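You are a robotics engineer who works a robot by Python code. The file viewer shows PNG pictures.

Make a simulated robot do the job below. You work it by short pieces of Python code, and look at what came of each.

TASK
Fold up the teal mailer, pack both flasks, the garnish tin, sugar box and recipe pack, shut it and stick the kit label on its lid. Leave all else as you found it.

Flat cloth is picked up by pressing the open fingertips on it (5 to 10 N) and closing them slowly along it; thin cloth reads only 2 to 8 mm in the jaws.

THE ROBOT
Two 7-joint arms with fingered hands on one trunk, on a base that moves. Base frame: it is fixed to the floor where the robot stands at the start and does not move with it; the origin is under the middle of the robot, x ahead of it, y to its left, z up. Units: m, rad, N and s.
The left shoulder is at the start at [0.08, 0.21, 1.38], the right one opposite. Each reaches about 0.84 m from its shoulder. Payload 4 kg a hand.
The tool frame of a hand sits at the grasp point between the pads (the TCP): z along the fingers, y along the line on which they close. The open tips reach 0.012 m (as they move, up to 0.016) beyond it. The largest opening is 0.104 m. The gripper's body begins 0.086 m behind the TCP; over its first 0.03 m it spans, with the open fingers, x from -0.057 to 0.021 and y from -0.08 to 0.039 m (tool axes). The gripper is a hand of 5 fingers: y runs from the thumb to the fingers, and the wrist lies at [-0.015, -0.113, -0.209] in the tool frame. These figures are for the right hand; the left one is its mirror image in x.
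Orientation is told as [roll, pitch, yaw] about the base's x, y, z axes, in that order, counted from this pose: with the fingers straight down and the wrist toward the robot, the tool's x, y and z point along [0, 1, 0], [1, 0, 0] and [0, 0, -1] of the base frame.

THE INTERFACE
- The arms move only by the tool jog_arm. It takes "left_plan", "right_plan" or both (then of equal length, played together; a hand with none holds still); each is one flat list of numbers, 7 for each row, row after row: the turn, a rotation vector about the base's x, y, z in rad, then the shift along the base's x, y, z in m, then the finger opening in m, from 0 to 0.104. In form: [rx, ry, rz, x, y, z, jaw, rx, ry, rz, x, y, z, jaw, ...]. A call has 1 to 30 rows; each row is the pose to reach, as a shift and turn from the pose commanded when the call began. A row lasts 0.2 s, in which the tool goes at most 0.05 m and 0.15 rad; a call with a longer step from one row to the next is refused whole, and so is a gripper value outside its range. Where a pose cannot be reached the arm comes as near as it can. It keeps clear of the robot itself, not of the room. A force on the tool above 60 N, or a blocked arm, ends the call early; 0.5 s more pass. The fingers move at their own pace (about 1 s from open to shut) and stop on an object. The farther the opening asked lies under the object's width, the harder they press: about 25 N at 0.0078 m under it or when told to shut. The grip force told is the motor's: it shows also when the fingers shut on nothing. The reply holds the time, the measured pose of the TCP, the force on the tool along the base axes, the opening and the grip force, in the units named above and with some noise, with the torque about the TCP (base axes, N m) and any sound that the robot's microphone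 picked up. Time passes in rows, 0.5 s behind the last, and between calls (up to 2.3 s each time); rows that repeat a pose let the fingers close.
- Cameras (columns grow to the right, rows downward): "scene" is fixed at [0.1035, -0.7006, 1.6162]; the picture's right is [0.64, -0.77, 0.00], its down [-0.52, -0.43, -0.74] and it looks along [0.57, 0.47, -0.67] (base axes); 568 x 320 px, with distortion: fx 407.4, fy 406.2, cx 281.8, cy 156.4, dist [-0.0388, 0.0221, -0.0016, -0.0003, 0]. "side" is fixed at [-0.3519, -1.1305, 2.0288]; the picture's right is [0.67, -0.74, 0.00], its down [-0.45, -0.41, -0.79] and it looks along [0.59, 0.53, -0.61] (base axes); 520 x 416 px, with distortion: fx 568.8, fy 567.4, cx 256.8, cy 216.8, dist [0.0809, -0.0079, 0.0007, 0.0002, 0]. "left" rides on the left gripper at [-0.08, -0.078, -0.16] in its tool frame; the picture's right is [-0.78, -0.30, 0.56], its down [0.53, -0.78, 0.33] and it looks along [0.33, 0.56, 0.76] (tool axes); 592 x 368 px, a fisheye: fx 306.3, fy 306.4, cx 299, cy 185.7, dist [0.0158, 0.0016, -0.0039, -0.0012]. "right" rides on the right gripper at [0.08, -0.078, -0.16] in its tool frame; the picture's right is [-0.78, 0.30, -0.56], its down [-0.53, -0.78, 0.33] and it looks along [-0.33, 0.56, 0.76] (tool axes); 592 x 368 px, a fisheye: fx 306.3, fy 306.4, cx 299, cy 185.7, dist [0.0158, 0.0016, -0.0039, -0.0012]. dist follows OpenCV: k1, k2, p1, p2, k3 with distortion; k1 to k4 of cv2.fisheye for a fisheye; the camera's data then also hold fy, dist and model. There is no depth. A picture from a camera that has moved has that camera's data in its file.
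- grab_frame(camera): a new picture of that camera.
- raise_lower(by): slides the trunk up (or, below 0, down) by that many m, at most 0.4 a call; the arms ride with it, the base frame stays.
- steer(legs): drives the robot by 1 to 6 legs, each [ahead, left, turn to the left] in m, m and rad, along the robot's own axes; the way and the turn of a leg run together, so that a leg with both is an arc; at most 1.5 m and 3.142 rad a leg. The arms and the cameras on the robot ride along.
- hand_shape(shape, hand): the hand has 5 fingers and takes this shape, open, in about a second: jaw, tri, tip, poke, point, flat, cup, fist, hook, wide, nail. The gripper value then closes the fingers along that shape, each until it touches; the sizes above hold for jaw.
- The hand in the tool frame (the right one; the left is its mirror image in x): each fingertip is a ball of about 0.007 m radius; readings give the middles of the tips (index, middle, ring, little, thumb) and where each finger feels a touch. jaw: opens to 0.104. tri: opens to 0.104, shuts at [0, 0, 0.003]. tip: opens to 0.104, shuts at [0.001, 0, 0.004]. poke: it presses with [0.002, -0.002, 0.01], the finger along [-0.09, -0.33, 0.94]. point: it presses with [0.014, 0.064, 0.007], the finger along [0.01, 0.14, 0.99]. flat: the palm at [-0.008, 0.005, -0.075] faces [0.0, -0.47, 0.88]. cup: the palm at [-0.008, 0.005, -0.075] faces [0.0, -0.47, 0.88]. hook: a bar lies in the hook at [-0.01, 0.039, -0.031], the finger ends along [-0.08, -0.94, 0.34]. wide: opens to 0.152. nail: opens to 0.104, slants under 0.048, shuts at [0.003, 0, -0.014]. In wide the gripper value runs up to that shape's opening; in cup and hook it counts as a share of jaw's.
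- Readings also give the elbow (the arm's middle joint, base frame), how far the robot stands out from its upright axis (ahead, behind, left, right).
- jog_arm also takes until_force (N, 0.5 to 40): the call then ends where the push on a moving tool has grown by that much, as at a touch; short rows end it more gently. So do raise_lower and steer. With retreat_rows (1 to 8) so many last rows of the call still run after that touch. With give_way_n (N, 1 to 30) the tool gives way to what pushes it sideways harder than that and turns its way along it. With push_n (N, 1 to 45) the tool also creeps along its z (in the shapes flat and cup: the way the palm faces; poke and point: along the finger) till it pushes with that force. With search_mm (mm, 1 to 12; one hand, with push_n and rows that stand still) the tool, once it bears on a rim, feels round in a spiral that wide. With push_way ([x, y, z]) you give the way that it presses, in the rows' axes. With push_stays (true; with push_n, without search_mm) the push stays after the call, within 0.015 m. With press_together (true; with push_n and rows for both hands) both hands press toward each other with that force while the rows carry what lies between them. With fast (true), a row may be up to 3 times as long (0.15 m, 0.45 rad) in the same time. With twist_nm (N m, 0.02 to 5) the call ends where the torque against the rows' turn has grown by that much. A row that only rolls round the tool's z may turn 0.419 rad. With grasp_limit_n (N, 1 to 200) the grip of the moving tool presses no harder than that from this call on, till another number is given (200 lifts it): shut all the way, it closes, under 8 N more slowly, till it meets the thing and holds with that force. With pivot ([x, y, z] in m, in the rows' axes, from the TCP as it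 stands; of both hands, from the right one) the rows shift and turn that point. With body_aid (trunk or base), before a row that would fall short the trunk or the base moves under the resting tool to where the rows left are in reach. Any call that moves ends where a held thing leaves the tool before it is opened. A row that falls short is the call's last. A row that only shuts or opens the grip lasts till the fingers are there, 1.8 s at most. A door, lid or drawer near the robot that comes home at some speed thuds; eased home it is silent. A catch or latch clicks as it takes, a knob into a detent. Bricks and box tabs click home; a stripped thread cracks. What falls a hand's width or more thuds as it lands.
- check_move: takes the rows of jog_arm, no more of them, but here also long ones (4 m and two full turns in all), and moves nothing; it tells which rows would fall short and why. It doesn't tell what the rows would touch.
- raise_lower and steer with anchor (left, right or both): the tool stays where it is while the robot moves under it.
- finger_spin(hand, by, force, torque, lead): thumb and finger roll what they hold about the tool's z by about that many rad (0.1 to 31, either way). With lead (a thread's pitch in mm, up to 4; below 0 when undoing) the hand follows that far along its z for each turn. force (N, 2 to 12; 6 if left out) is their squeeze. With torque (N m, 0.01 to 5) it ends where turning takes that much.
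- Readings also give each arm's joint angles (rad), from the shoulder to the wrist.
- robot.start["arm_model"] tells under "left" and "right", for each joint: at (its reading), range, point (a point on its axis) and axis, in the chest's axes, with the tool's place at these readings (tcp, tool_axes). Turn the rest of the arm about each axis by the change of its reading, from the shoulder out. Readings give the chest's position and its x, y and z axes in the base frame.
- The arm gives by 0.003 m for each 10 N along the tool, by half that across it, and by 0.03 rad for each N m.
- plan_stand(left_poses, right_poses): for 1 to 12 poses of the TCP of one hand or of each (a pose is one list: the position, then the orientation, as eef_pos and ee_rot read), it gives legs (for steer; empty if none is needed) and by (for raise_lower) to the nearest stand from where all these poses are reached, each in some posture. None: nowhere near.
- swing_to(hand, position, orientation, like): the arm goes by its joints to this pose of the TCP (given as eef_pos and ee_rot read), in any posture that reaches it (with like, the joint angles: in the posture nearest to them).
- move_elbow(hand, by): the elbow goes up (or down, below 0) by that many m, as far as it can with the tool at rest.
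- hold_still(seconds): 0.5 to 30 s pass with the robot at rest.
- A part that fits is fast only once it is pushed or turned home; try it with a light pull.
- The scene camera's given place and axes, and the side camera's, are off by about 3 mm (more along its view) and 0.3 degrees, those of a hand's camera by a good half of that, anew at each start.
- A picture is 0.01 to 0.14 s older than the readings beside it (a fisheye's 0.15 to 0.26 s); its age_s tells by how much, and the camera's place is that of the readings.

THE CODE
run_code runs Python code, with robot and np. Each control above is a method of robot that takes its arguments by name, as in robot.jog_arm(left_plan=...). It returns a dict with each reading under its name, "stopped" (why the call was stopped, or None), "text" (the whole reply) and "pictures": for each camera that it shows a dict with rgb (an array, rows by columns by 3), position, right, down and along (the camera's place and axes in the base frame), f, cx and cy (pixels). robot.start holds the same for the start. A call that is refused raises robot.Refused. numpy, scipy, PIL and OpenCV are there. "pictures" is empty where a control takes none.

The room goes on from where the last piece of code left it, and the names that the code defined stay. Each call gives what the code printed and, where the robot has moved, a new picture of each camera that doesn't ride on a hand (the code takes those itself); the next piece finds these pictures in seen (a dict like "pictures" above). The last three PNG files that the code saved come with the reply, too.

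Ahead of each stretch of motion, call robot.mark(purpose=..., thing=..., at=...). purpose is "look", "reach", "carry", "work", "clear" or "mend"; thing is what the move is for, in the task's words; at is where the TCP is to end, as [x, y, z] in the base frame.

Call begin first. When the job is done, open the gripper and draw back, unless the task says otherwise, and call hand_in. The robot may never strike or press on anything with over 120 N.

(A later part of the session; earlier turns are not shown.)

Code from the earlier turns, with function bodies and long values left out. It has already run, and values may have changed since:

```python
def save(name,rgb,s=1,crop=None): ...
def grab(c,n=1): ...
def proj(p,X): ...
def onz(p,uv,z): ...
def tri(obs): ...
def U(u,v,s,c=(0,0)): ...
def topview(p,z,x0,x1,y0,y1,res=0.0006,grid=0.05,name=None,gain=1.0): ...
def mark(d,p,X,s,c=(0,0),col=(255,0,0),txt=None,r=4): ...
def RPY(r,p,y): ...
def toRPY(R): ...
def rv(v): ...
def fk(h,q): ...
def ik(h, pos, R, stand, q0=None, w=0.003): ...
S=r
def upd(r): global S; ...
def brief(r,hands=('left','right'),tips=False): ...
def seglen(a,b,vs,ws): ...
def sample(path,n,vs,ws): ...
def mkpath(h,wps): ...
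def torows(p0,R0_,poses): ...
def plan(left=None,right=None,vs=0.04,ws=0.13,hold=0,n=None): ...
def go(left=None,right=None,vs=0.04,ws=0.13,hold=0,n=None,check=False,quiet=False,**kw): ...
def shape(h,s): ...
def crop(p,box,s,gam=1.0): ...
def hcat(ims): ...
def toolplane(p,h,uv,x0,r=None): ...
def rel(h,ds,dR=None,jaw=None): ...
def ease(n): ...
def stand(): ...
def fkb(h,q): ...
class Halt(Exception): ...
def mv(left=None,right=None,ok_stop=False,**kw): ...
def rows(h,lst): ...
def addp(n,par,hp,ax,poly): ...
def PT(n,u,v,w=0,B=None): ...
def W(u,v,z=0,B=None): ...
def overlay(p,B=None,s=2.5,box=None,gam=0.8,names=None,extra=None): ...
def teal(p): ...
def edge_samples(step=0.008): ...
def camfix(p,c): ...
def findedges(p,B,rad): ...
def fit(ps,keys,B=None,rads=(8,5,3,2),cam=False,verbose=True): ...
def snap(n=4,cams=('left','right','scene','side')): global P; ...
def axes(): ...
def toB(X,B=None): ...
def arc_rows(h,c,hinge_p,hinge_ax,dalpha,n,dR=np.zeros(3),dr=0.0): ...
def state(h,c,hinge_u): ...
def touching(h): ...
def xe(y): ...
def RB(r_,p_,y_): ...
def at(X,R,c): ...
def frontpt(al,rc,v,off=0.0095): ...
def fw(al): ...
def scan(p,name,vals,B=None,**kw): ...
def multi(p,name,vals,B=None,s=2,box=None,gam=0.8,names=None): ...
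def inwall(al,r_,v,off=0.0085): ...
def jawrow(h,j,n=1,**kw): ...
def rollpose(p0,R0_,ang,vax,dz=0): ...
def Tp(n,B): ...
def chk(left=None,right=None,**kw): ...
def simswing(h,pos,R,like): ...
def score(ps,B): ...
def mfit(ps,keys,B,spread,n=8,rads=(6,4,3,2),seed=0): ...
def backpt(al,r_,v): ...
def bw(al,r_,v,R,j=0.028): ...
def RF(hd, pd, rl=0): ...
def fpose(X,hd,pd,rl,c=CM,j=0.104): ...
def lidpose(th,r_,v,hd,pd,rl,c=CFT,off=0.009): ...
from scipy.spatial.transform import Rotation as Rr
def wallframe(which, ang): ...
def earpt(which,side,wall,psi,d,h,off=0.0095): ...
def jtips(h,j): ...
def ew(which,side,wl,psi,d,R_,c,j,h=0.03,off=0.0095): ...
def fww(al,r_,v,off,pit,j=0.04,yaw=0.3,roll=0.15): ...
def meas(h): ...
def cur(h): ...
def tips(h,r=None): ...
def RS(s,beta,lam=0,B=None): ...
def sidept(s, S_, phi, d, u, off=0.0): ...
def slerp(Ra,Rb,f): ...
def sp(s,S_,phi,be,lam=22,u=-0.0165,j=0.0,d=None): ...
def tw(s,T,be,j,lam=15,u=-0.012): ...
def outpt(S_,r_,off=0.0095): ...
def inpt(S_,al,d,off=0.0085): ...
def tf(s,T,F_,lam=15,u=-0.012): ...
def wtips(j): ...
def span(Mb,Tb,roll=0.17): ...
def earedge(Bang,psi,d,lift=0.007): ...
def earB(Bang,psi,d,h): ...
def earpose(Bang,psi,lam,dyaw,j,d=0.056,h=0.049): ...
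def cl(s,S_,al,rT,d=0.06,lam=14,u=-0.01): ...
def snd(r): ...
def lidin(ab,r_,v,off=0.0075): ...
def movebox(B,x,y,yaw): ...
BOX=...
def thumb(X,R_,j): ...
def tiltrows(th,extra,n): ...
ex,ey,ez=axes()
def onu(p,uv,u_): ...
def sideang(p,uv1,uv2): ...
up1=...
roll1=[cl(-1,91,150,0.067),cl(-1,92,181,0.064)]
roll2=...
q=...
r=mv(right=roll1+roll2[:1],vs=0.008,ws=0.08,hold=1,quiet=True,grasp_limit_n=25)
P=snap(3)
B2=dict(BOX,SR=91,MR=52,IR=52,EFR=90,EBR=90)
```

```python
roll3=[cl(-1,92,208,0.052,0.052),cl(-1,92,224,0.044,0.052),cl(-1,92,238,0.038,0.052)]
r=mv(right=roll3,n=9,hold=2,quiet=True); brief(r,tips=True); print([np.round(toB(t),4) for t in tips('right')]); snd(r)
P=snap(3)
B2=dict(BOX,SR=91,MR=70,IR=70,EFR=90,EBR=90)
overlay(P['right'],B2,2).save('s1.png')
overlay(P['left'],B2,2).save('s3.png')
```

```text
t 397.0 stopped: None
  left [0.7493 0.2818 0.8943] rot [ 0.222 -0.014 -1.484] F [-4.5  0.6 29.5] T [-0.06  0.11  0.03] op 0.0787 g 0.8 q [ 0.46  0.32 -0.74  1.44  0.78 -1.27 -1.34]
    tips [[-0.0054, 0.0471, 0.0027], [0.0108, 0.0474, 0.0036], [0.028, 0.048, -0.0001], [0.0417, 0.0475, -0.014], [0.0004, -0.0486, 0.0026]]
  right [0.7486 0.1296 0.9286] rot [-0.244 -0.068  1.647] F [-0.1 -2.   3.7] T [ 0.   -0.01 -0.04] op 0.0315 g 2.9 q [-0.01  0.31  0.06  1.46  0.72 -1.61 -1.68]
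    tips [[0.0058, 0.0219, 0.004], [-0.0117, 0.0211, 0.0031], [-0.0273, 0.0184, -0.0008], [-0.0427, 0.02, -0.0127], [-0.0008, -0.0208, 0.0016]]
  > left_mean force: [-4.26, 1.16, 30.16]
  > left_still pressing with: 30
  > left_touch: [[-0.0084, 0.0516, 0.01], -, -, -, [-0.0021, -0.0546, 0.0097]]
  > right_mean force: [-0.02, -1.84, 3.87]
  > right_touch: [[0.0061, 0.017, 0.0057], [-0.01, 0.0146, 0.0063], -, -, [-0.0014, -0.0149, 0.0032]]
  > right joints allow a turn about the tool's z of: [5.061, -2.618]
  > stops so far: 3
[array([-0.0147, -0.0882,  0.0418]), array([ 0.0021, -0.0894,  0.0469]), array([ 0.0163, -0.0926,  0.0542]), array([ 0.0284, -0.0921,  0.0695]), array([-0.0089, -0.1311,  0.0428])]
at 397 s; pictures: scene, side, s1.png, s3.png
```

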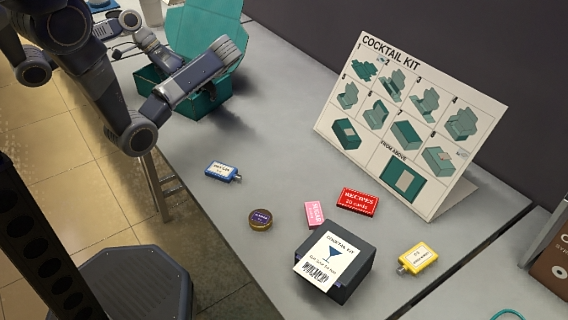

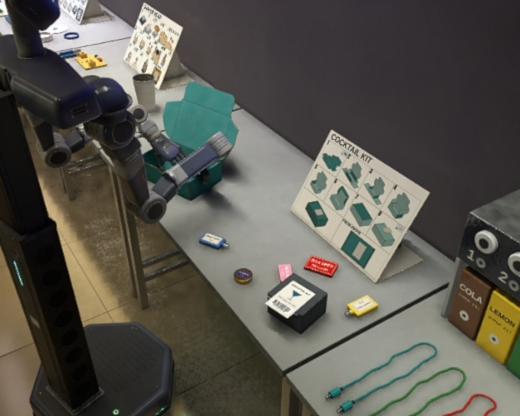

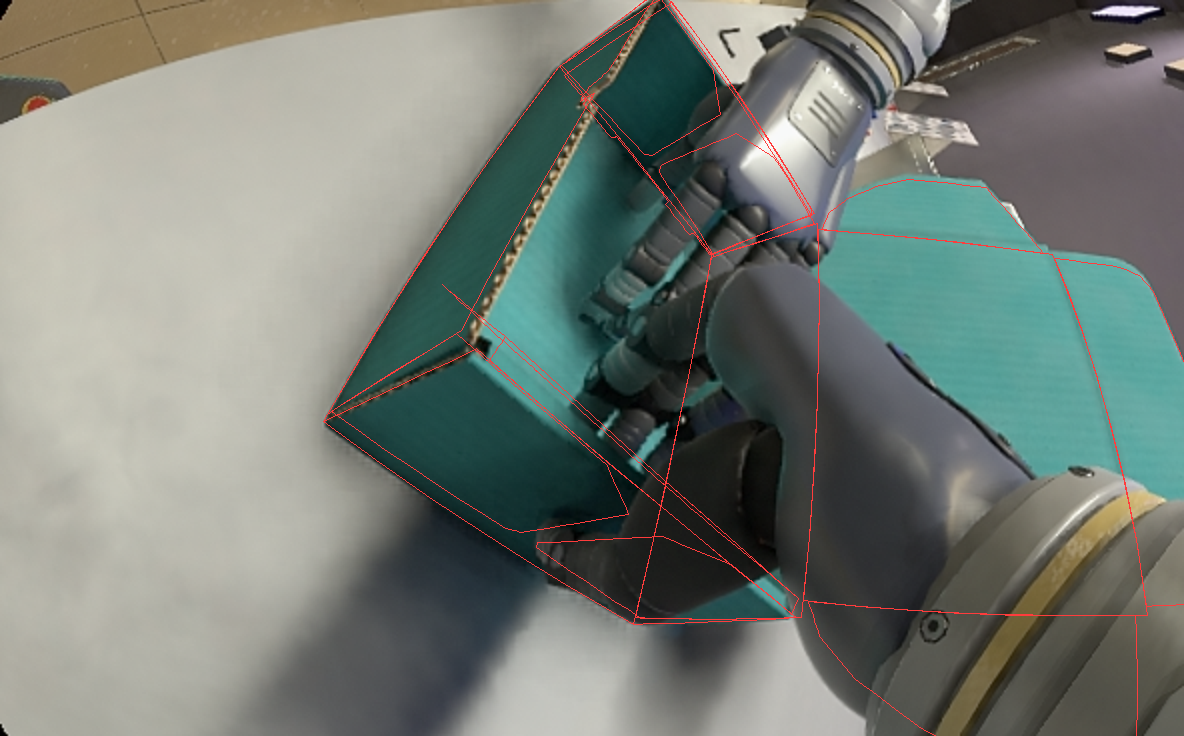

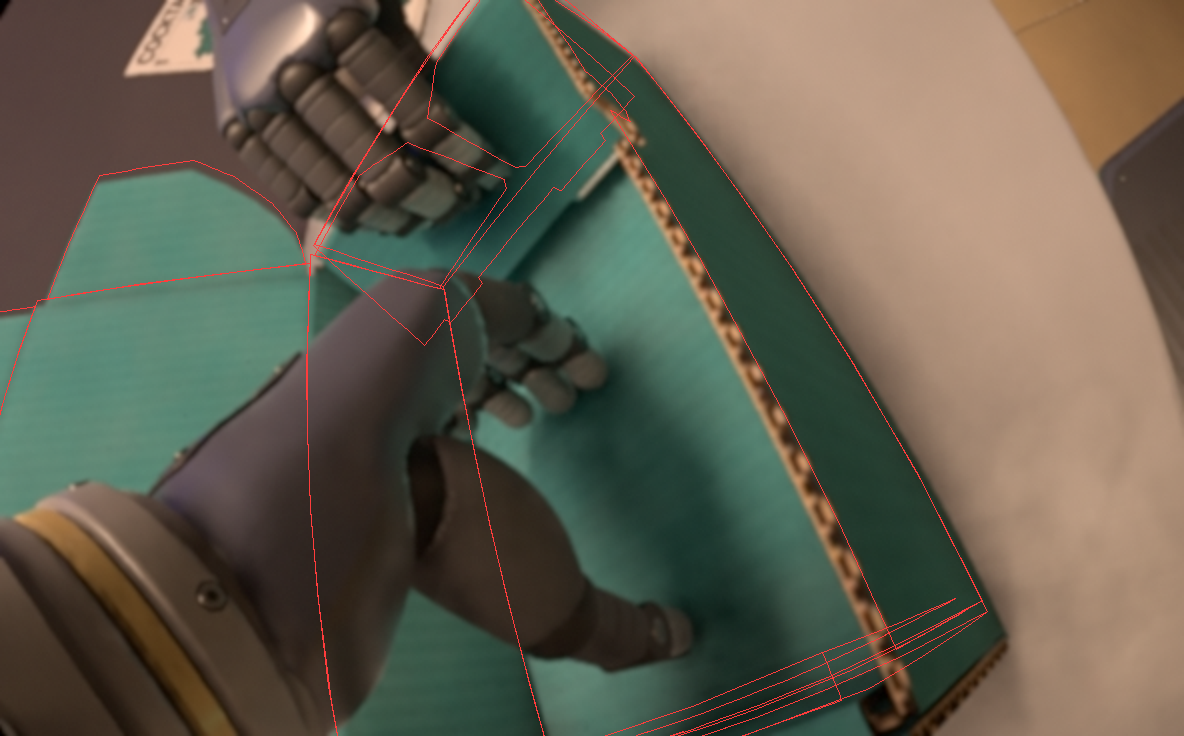

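```python
roll4=[cl(-1,91,251,0.034,0.053),cl(-1,90,262,0.031,0.053)]
last=roll4[-1]; roll4.append((last[0]-0.002*ey,last[1],0.0))
r=mv(right=roll4,n=6,hold=4,quiet=True); brief(r,tips=True); print([np.round(toB(t),4) for t in tips('right')]); snd(r)
P=snap(3)
B2=dict(BOX,SR=90,MR=90,IR=90,EFR=90,EBR=90)
overlay(P['right'],B2,2).save('s1.png')
overlay(P['left'],B2,2).save('s3.png')
crop(P['left'],(120,0,360,200),5,0.7).save('s2.png')
```

```text
t 399.2 stopped: None
  left [0.7488 0.2818 0.8939] rot [ 0.223 -0.01  -1.483] F [-3.4 -1.4 29.9] T [0.02 0.12 0.09] op 0.0786 g 0.7 q [ 0.45  0.32 -0.74  1.44  0.77 -1.27 -1.33]
    tips [[-0.0056, 0.048, 0.0028], [0.0108, 0.0474, 0.0036], [0.028, 0.048, -0.0001], [0.0417, 0.0475, -0.014], [0.002, -0.0472, 0.0023]]
  right [0.7485 0.1229 0.9226] rot [-0.249  0.039  1.656] F [ 1.4  6.1 13.3] T [ 0.24  0.04 -0.01] op 0.0215 g 25.0 q [-0.02  0.31  0.02  1.48  0.62 -1.61 -1.66]
    tips [[0.0061, 0.0182, 0.0026], [-0.0112, 0.0181, 0.0029], [-0.0263, 0.0161, 0.0006], [-0.0415, 0.016, -0.0116], [-0.0026, -0.0129, 0.0015]]
  > left_mean force: [-3.12, -0.45, 29.91]
  > left_still pressing with: 30
  > left_touch: [[-0.0077, 0.0517, 0.0094], -, -, -, [-0.0026, -0.0544, 0.0098]]
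  > right_mean force: [1.0, 6.05, 13.75]
  > right_touch: [[0.0063, 0.0141, 0.0048], [-0.0094, 0.0141, 0.0059], [-0.0273, 0.0112, 0.002], -, [-0.0022, -0.0076, 0.0006]]
  > right joints allow a turn about the tool's z of: [4.887, -2.618]
  > stops so far: 3
[array([-0.0161, -0.0991,  0.0349]), array([ 0.0008, -0.099 ,  0.0388]), array([ 0.0149, -0.1006,  0.0449]), array([ 0.0266, -0.1   ,  0.0604]), array([-0.0077, -0.13  ,  0.0393])]
at 399 s; pictures: scene, side, s1.png, s3.png, s2.png
```

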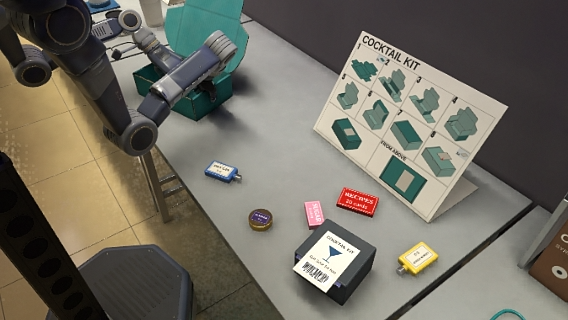

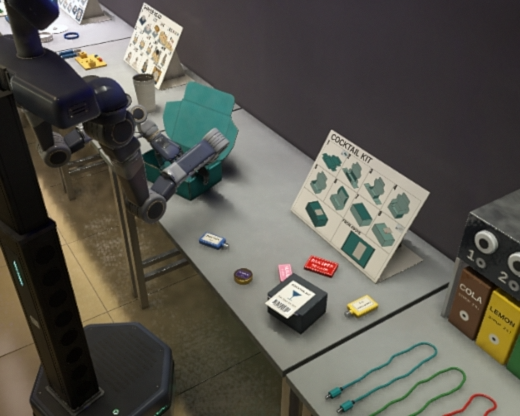

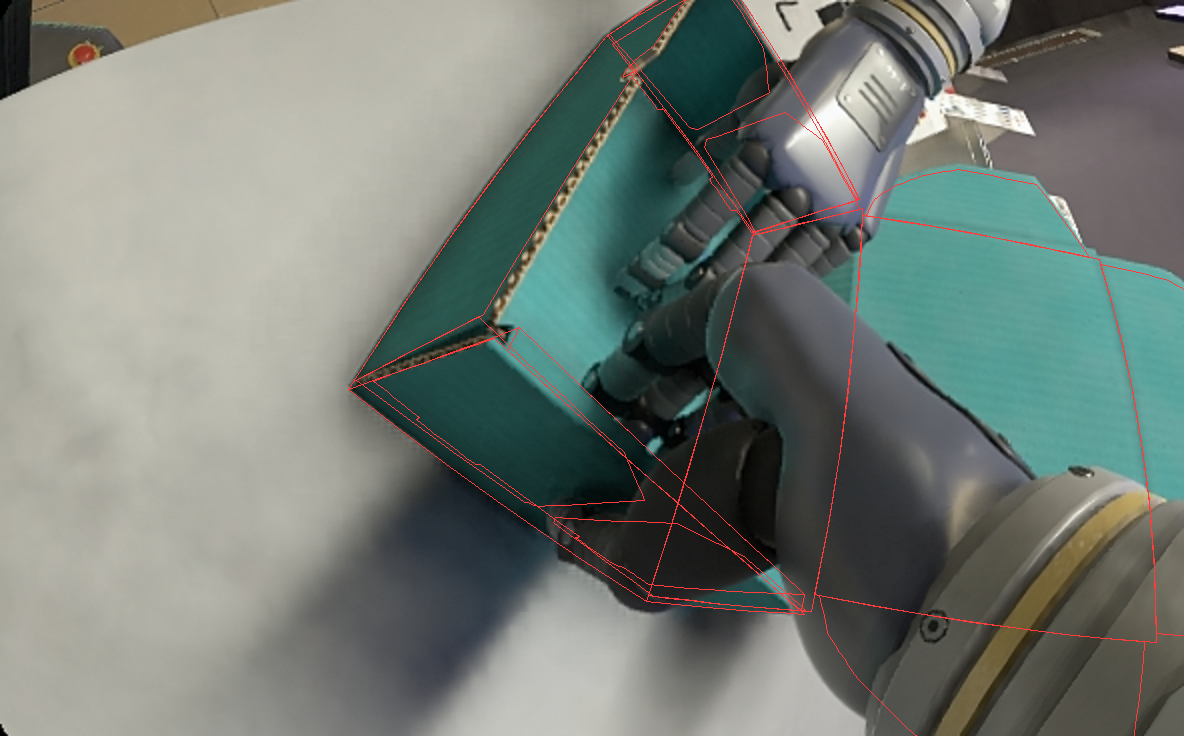

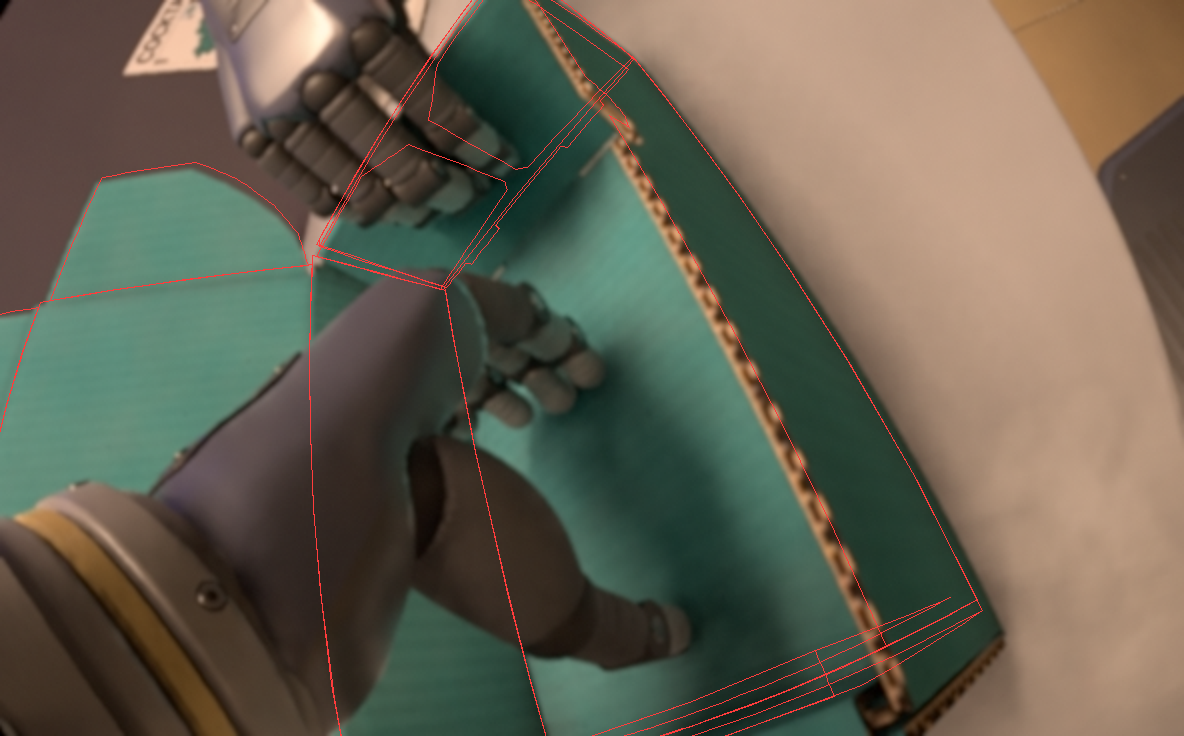

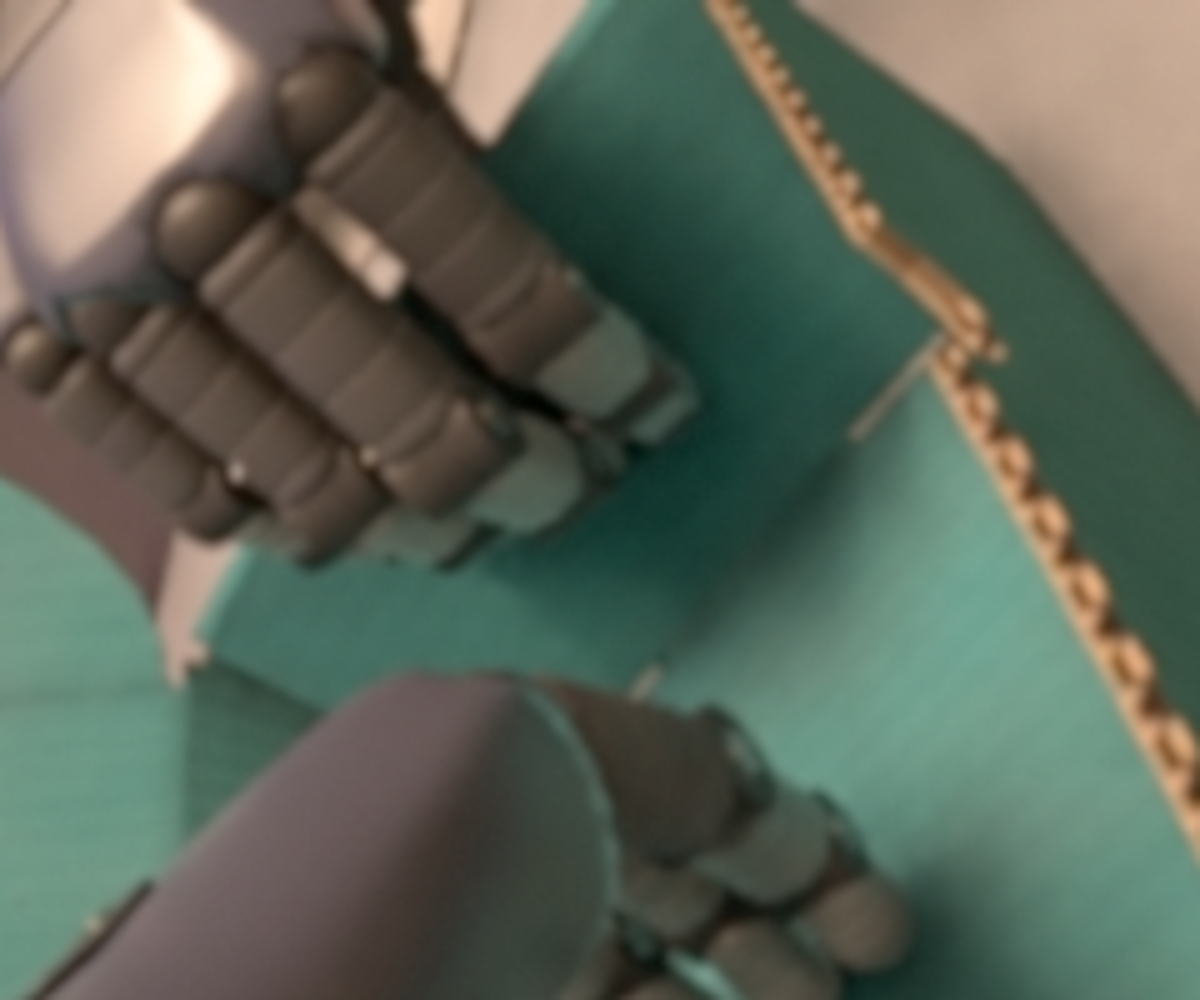

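```python
def rollrows(h,axis,ang,piv,shift,n,jaw=0.0,hold=0):
    p,_=meas(h); rows=[]
    for k in list(range(1,n+1))+[n]*hold:
        Rk=Rr.from_rotvec(axis*ang*k/n).as_matrix()
        rows+= list(axis*ang*k/n)+list((Rk-np.eye(3))@(p-piv)+np.array(shift)*k/n)+[jaw]
    return [float(x) for x in rows]
r=upd(robot.jog_arm(right_plan=rollrows('right',ex,0.2,tips('right')[4],[0,0,0.002],5,hold=2))); brief(r,tips=True); print([np.round(toB(t),4) for t in tips('right')]); snd(r)
P=snap(3)
overlay(P['right'],B2,2).save('s1.png')
crop(P['left'],(120,0,360,200),5,0.7).save('s2.png')
```

```text
t 400.7 stopped: None
  left [0.749  0.2815 0.8939] rot [ 0.221 -0.01  -1.482] F [-4.4 -0.3 29.6] T [-0.02  0.14  0.04] op 0.0786 g 0.8 q [ 0.46  0.32 -0.74  1.44  0.77 -1.27 -1.33]
    tips [[-0.0049, 0.047, 0.0025], [0.0108, 0.0474, 0.0036], [0.028, 0.048, -0.0001], [0.0417, 0.0475, -0.014], [0.002, -0.0472, 0.0023]]
  right [0.7487 0.1195 0.9212] rot [-0.247 -0.146  1.653] F [1.4 6.9 5.7] T [-0.13 -0.03  0.04] op 0.0212 g 24.8 q [ 0.04  0.31  0.09  1.41  0.8  -1.63 -1.75]
    tips [[0.0061, 0.0184, 0.0037], [-0.0111, 0.0178, 0.0043], [-0.0279, 0.0167, 0.0012], [-0.0415, 0.016, -0.0116], [-0.0021, -0.0115, 0.0009]]
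  > left_mean force: [-3.95, -0.05, 30.52]
  > left_still pressing with: 30
  > left_touch: [[-0.0093, 0.0516, 0.01], -, -, -, [-0.0023, -0.0541, 0.0097]]
  > right_mean force: [0.71, 6.31, 5.29]
  > right_touch: [[0.0066, 0.0141, 0.0042], [-0.0108, 0.0144, 0.005], [-0.0273, 0.0132, 0.0013], -, [-0.0021, -0.0072, 0.0013]]
  > right joints allow a turn about the tool's z of: [5.236, -2.443]
  > stops so far: 3
[array([-0.0158, -0.1016,  0.0359]), array([ 0.001 , -0.1027,  0.0393]), array([ 0.0166, -0.1047,  0.0462]), array([ 0.0266, -0.1077,  0.0617]), array([-0.0084, -0.1318,  0.0362])]
at 401 s; pictures: scene, side, s1.png, s2.png
```

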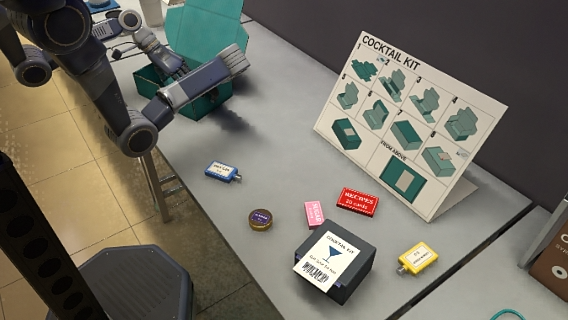

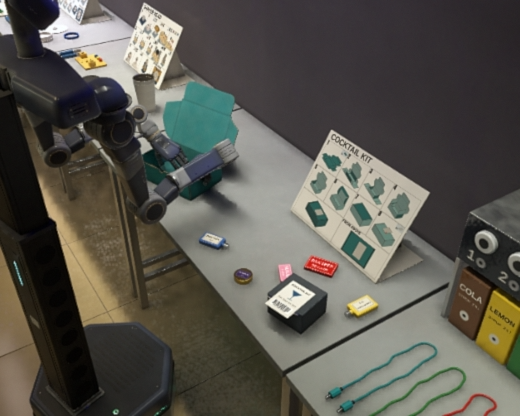

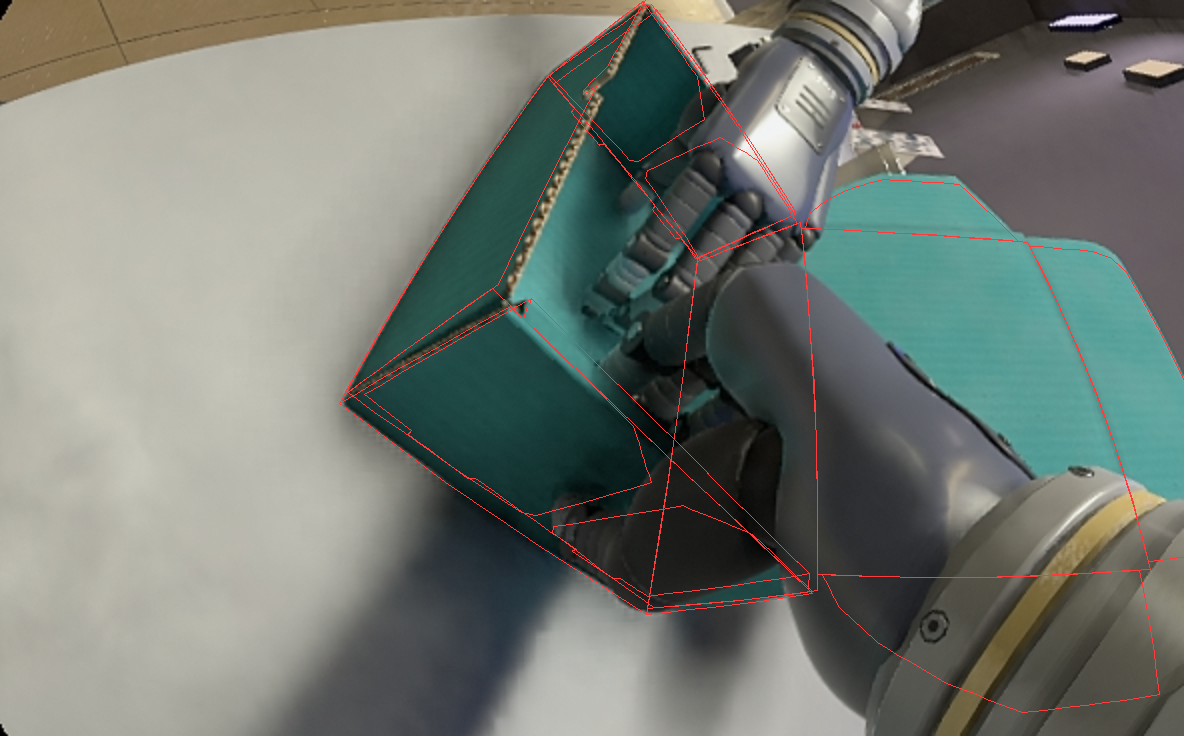

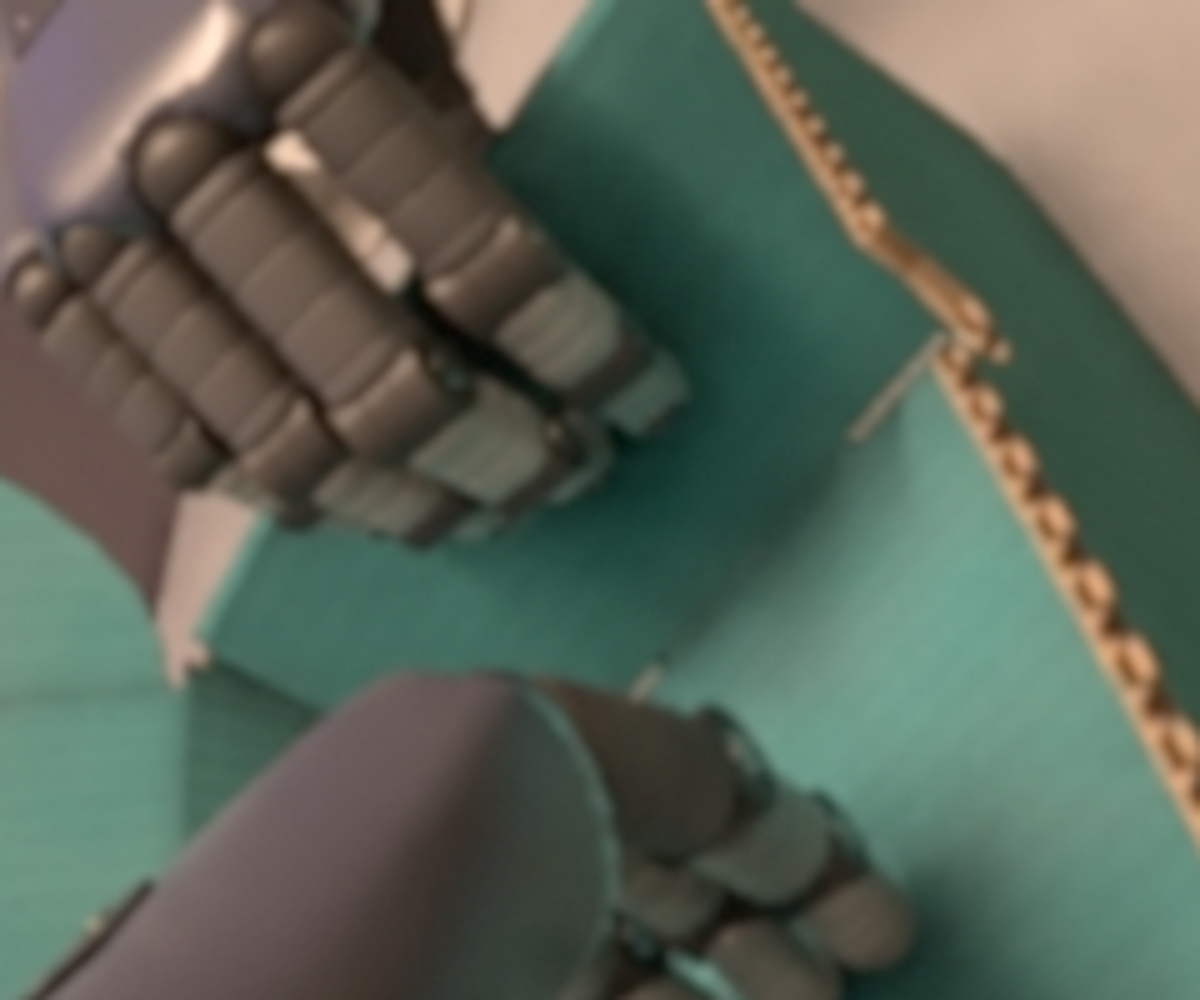

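```python
r=upd(robot.jog_arm(right_plan=rollrows('right',ex,0.12,tips('right')[4],np.array([0,0,0.004])+0.0005*ey,5,hold=2))); brief(r,tips=True); print([np.round(toB(t),4) for t in tips('right')]); snd(r)
P=snap(3)
overlay(P['right'],B2,2).save('s1.png')
crop(P['left'],(120,0,360,200),5,0.7).save('s2.png')
```

```text
t 402.2 stopped: None
  left [0.7497 0.2822 0.8948] rot [ 0.217 -0.013 -1.486] F [-5.   0.2 31.2] T [-0.11  0.18  0.03] op 0.0786 g 0.4 q [ 0.46  0.32 -0.74  1.44  0.78 -1.27 -1.33]
    tips [[-0.0049, 0.047, 0.0025], [0.0108, 0.0474, 0.0036], [0.028, 0.048, -0.0001], [0.0417, 0.0475, -0.014], [0.0015, -0.0489, 0.0029]]
  right [0.7493 0.1175 0.9234] rot [-0.238 -0.263  1.654] F [ 3.2  2.  -0.3] T [-0.21  0.04  0.16] op 0.0135 g 25.4 q [ 0.07  0.32  0.13  1.34  0.9  -1.66 -1.81]
    tips [[0.0063, 0.0103, 0.0017], [-0.0101, 0.0103, 0.0028], [-0.0274, 0.013, -0.0007], [-0.0423, 0.0169, -0.0116], [-0.0022, -0.0091, 0.0016]]
  > left_mean force: [-5.29, 0.96, 31.92]
  > left_still pressing with: 30
  > left_touch: [[-0.0091, 0.0506, 0.0101], -, -, -, [-0.0019, -0.0551, 0.0098]]
  > right_mean force: [2.85, 1.23, 0.03]
  > right_touch: [[0.0063, 0.006, 0.0012], [-0.0108, 0.0069, 0.0017], [-0.028, 0.0078, -0.0022], [-0.0419, 0.0121, -0.0126], [-0.0014, -0.004, 0.0027]]
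  > right joints allow a turn about the tool's z of: [3.665, -2.269]
  > stops so far: 3
[array([-0.0161, -0.1118,  0.04  ]), array([ 0.0001, -0.1125,  0.0427]), array([ 0.0161, -0.1117,  0.0507]), array([ 0.028 , -0.1116,  0.0653]), array([-0.0077, -0.1311,  0.037 ])]
at 402 s; pictures: scene, side, s1.png, s2.png
```

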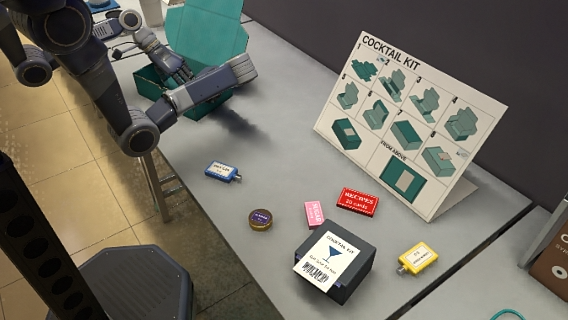

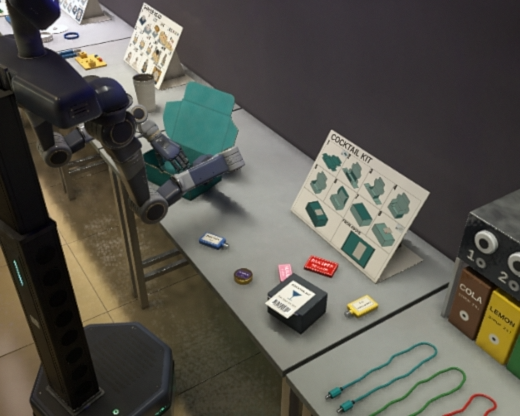

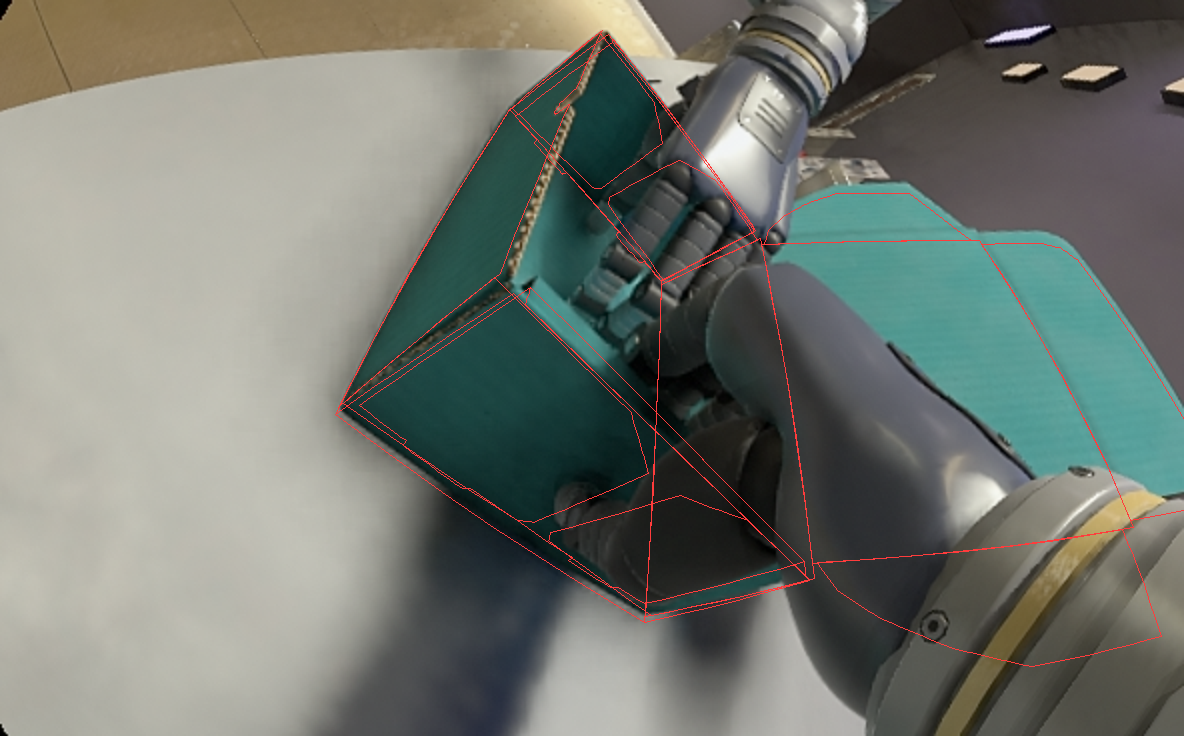

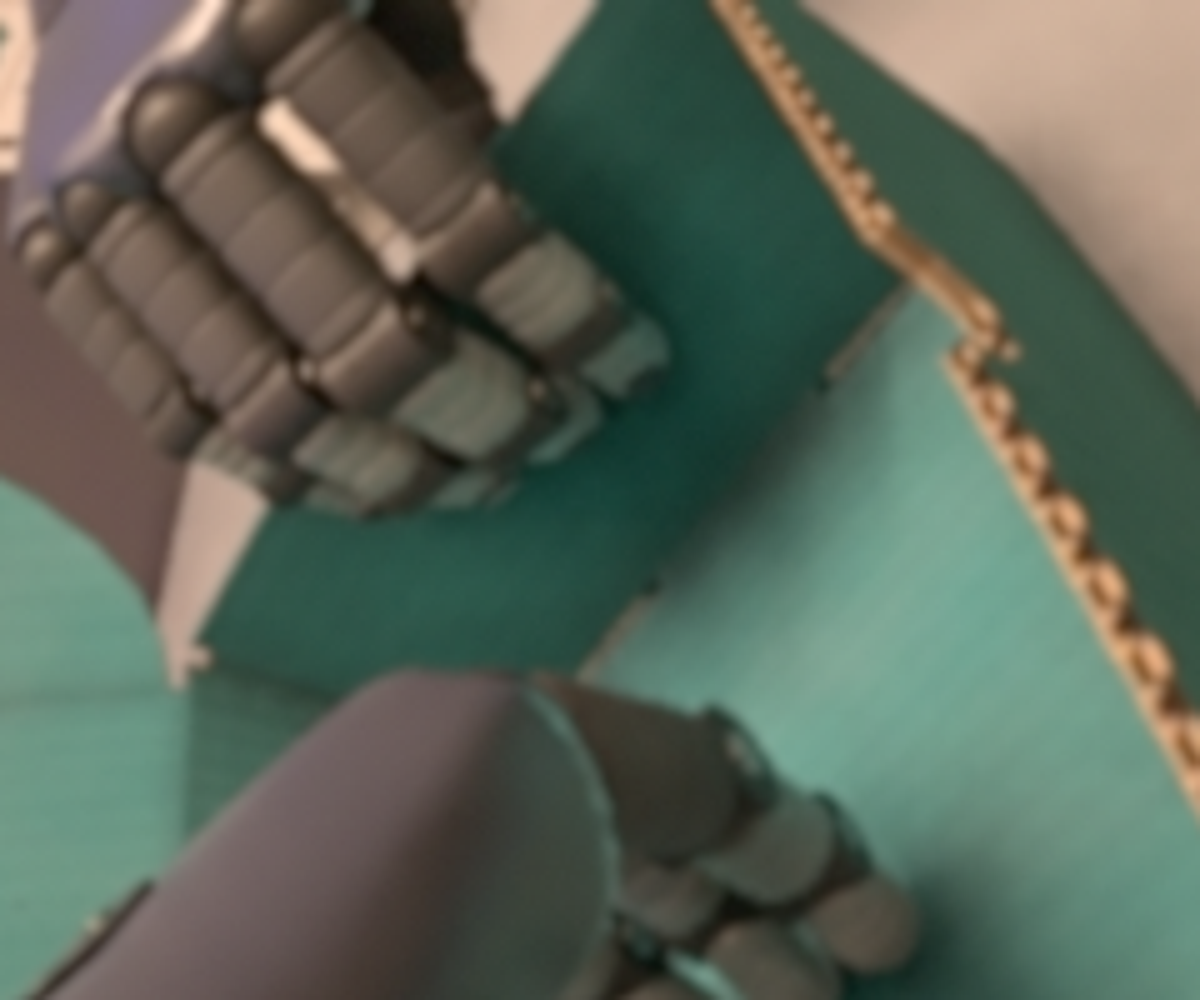

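```python
r=upd(robot.jog_arm(right_plan=rollrows('right',ex,-0.22,tips('right')[4],np.array([0,0,-0.0015]),5,hold=1))); brief(r,('right',),tips=True); print([np.round(toB(t),4) for t in tips('right')]); snd(r)
P=snap(3)
overlay(P['right'],B2,2).save('s1.png')
crop(P['left'],(120,0,360,200),5,0.7).save('s2.png')
```

```text
t 403.6 stopped: None
  right [0.7488 0.1178 0.9246] rot [-0.241 -0.053  1.651] F [2.  0.6 5.7] T [ 0.01 -0.01  0.  ] op 0.0111 g 25.5 q [ 0.02  0.32  0.06  1.45  0.71 -1.63 -1.7 ]
    tips [[0.0068, 0.0094, 0.0019], [-0.0113, 0.0101, 0.0018], [-0.0271, 0.0108, -0.0004], [-0.0413, 0.0132, -0.0129], [-0.0004, -0.0087, 0.0009]]
  > left_still pressing with: 30
  > left_touch: [[-0.0087, 0.0503, 0.0103], -, -, -, [-0.0016, -0.0551, 0.0092]]
  > right_touch: [[0.0073, 0.0046, 0.0016], [-0.0106, 0.0048, 0.0023], [-0.0274, 0.0067, -0.0026], -, [-0.0005, -0.0038, 0.0019]]
  > right joints allow a turn about the tool's z of: [5.061, -2.618]
  > stops so far: 3
[array([-0.0169, -0.1127,  0.0386]), array([ 0.0006, -0.1122,  0.0431]), array([ 0.0154, -0.1118,  0.049 ]), array([ 0.0262, -0.1102,  0.0647]), array([-0.0101, -0.1309,  0.0404])]
at 404 s; pictures: scene, side, s1.png, s2.png
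```

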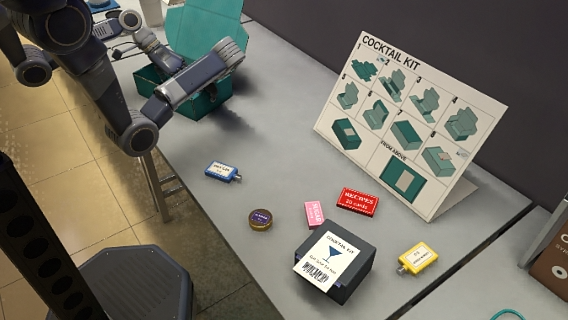

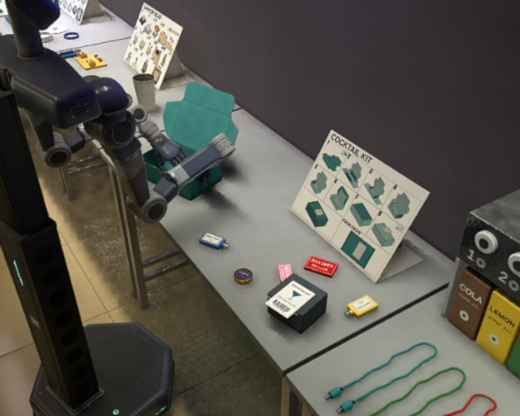

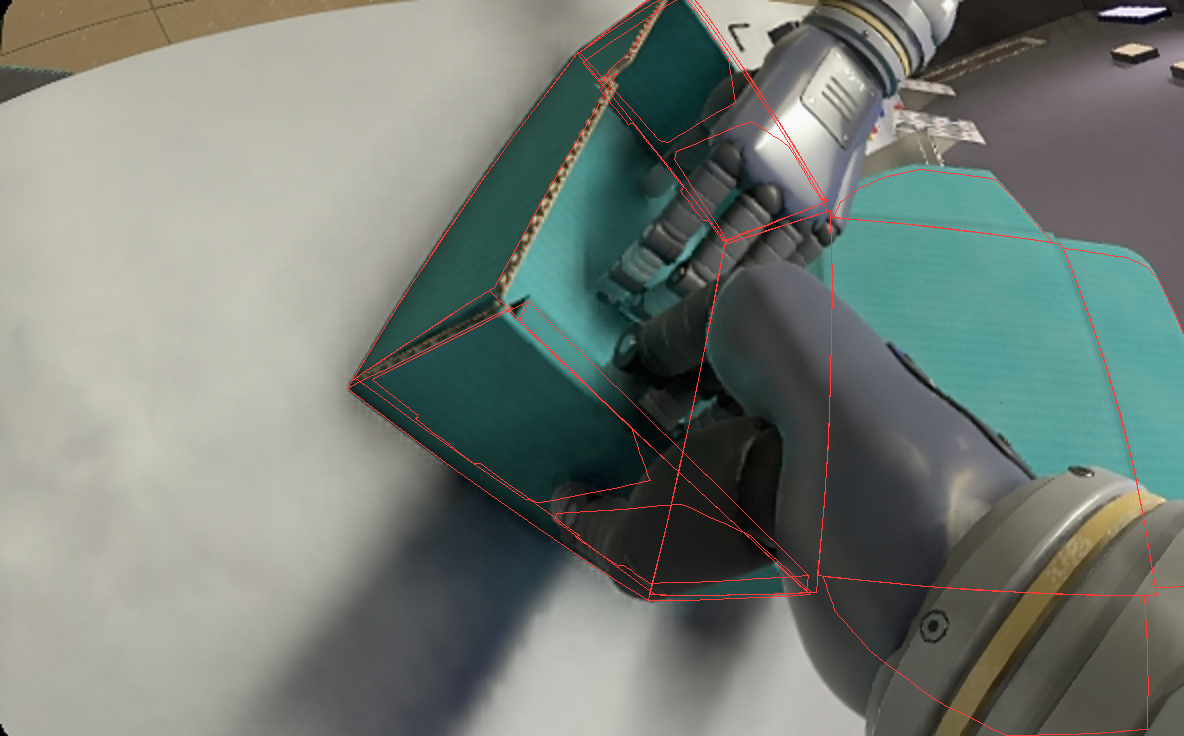

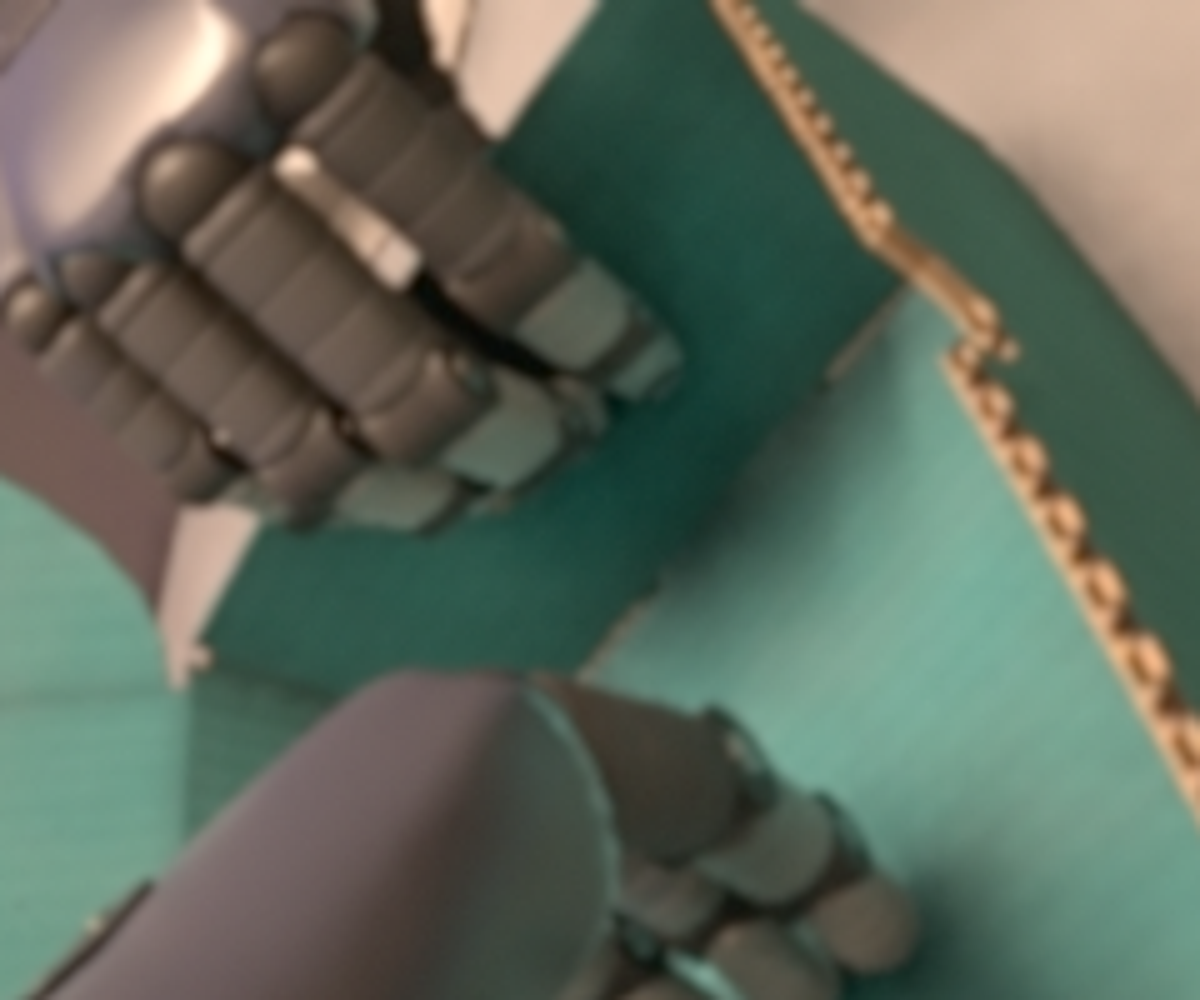

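```python
r=jawrow('right',0.024,n=4); snd(r); print([np.round(toB(t),4) for t in tips('right')])
P=snap(3)
overlay(P['right'],B2,2).save('s1.png')
crop(P['left'],(120,0,360,200),5,0.7).save('s2.png')
```

```text
t 406.0 stopped: None
  right [0.7487 0.1178 0.9251] rot [-0.238 -0.053  1.652] F [-0.8  0.1  0.8] T [-0.02  0.01 -0.01] op 0.0244 g 0.1 q [ 0.02  0.32  0.06  1.45  0.71 -1.63 -1.7 ]
  > left_mean force: [-3.94, 0.58, 30.44]
  > left_still pressing with: 30
  > left_touch: [[-0.009, 0.0513, 0.0103], -, -, -, [-0.0023, -0.0545, 0.0106]]
  > right_mean force: [0.04, 0.47, 0.63]
  > right joints allow a turn about the tool's z of: [5.061, -2.618]
  > heard: click, click
  > stops so far: 3
[array([-0.0172, -0.1034,  0.0376]), array([ 0.001 , -0.1041,  0.0427]), array([ 0.0156, -0.1022,  0.0487]), array([ 0.0272, -0.1024,  0.065 ]), array([-0.0098, -0.1419,  0.0383])]
at 406 s; pictures: scene, side, s1.png, s2.png
```

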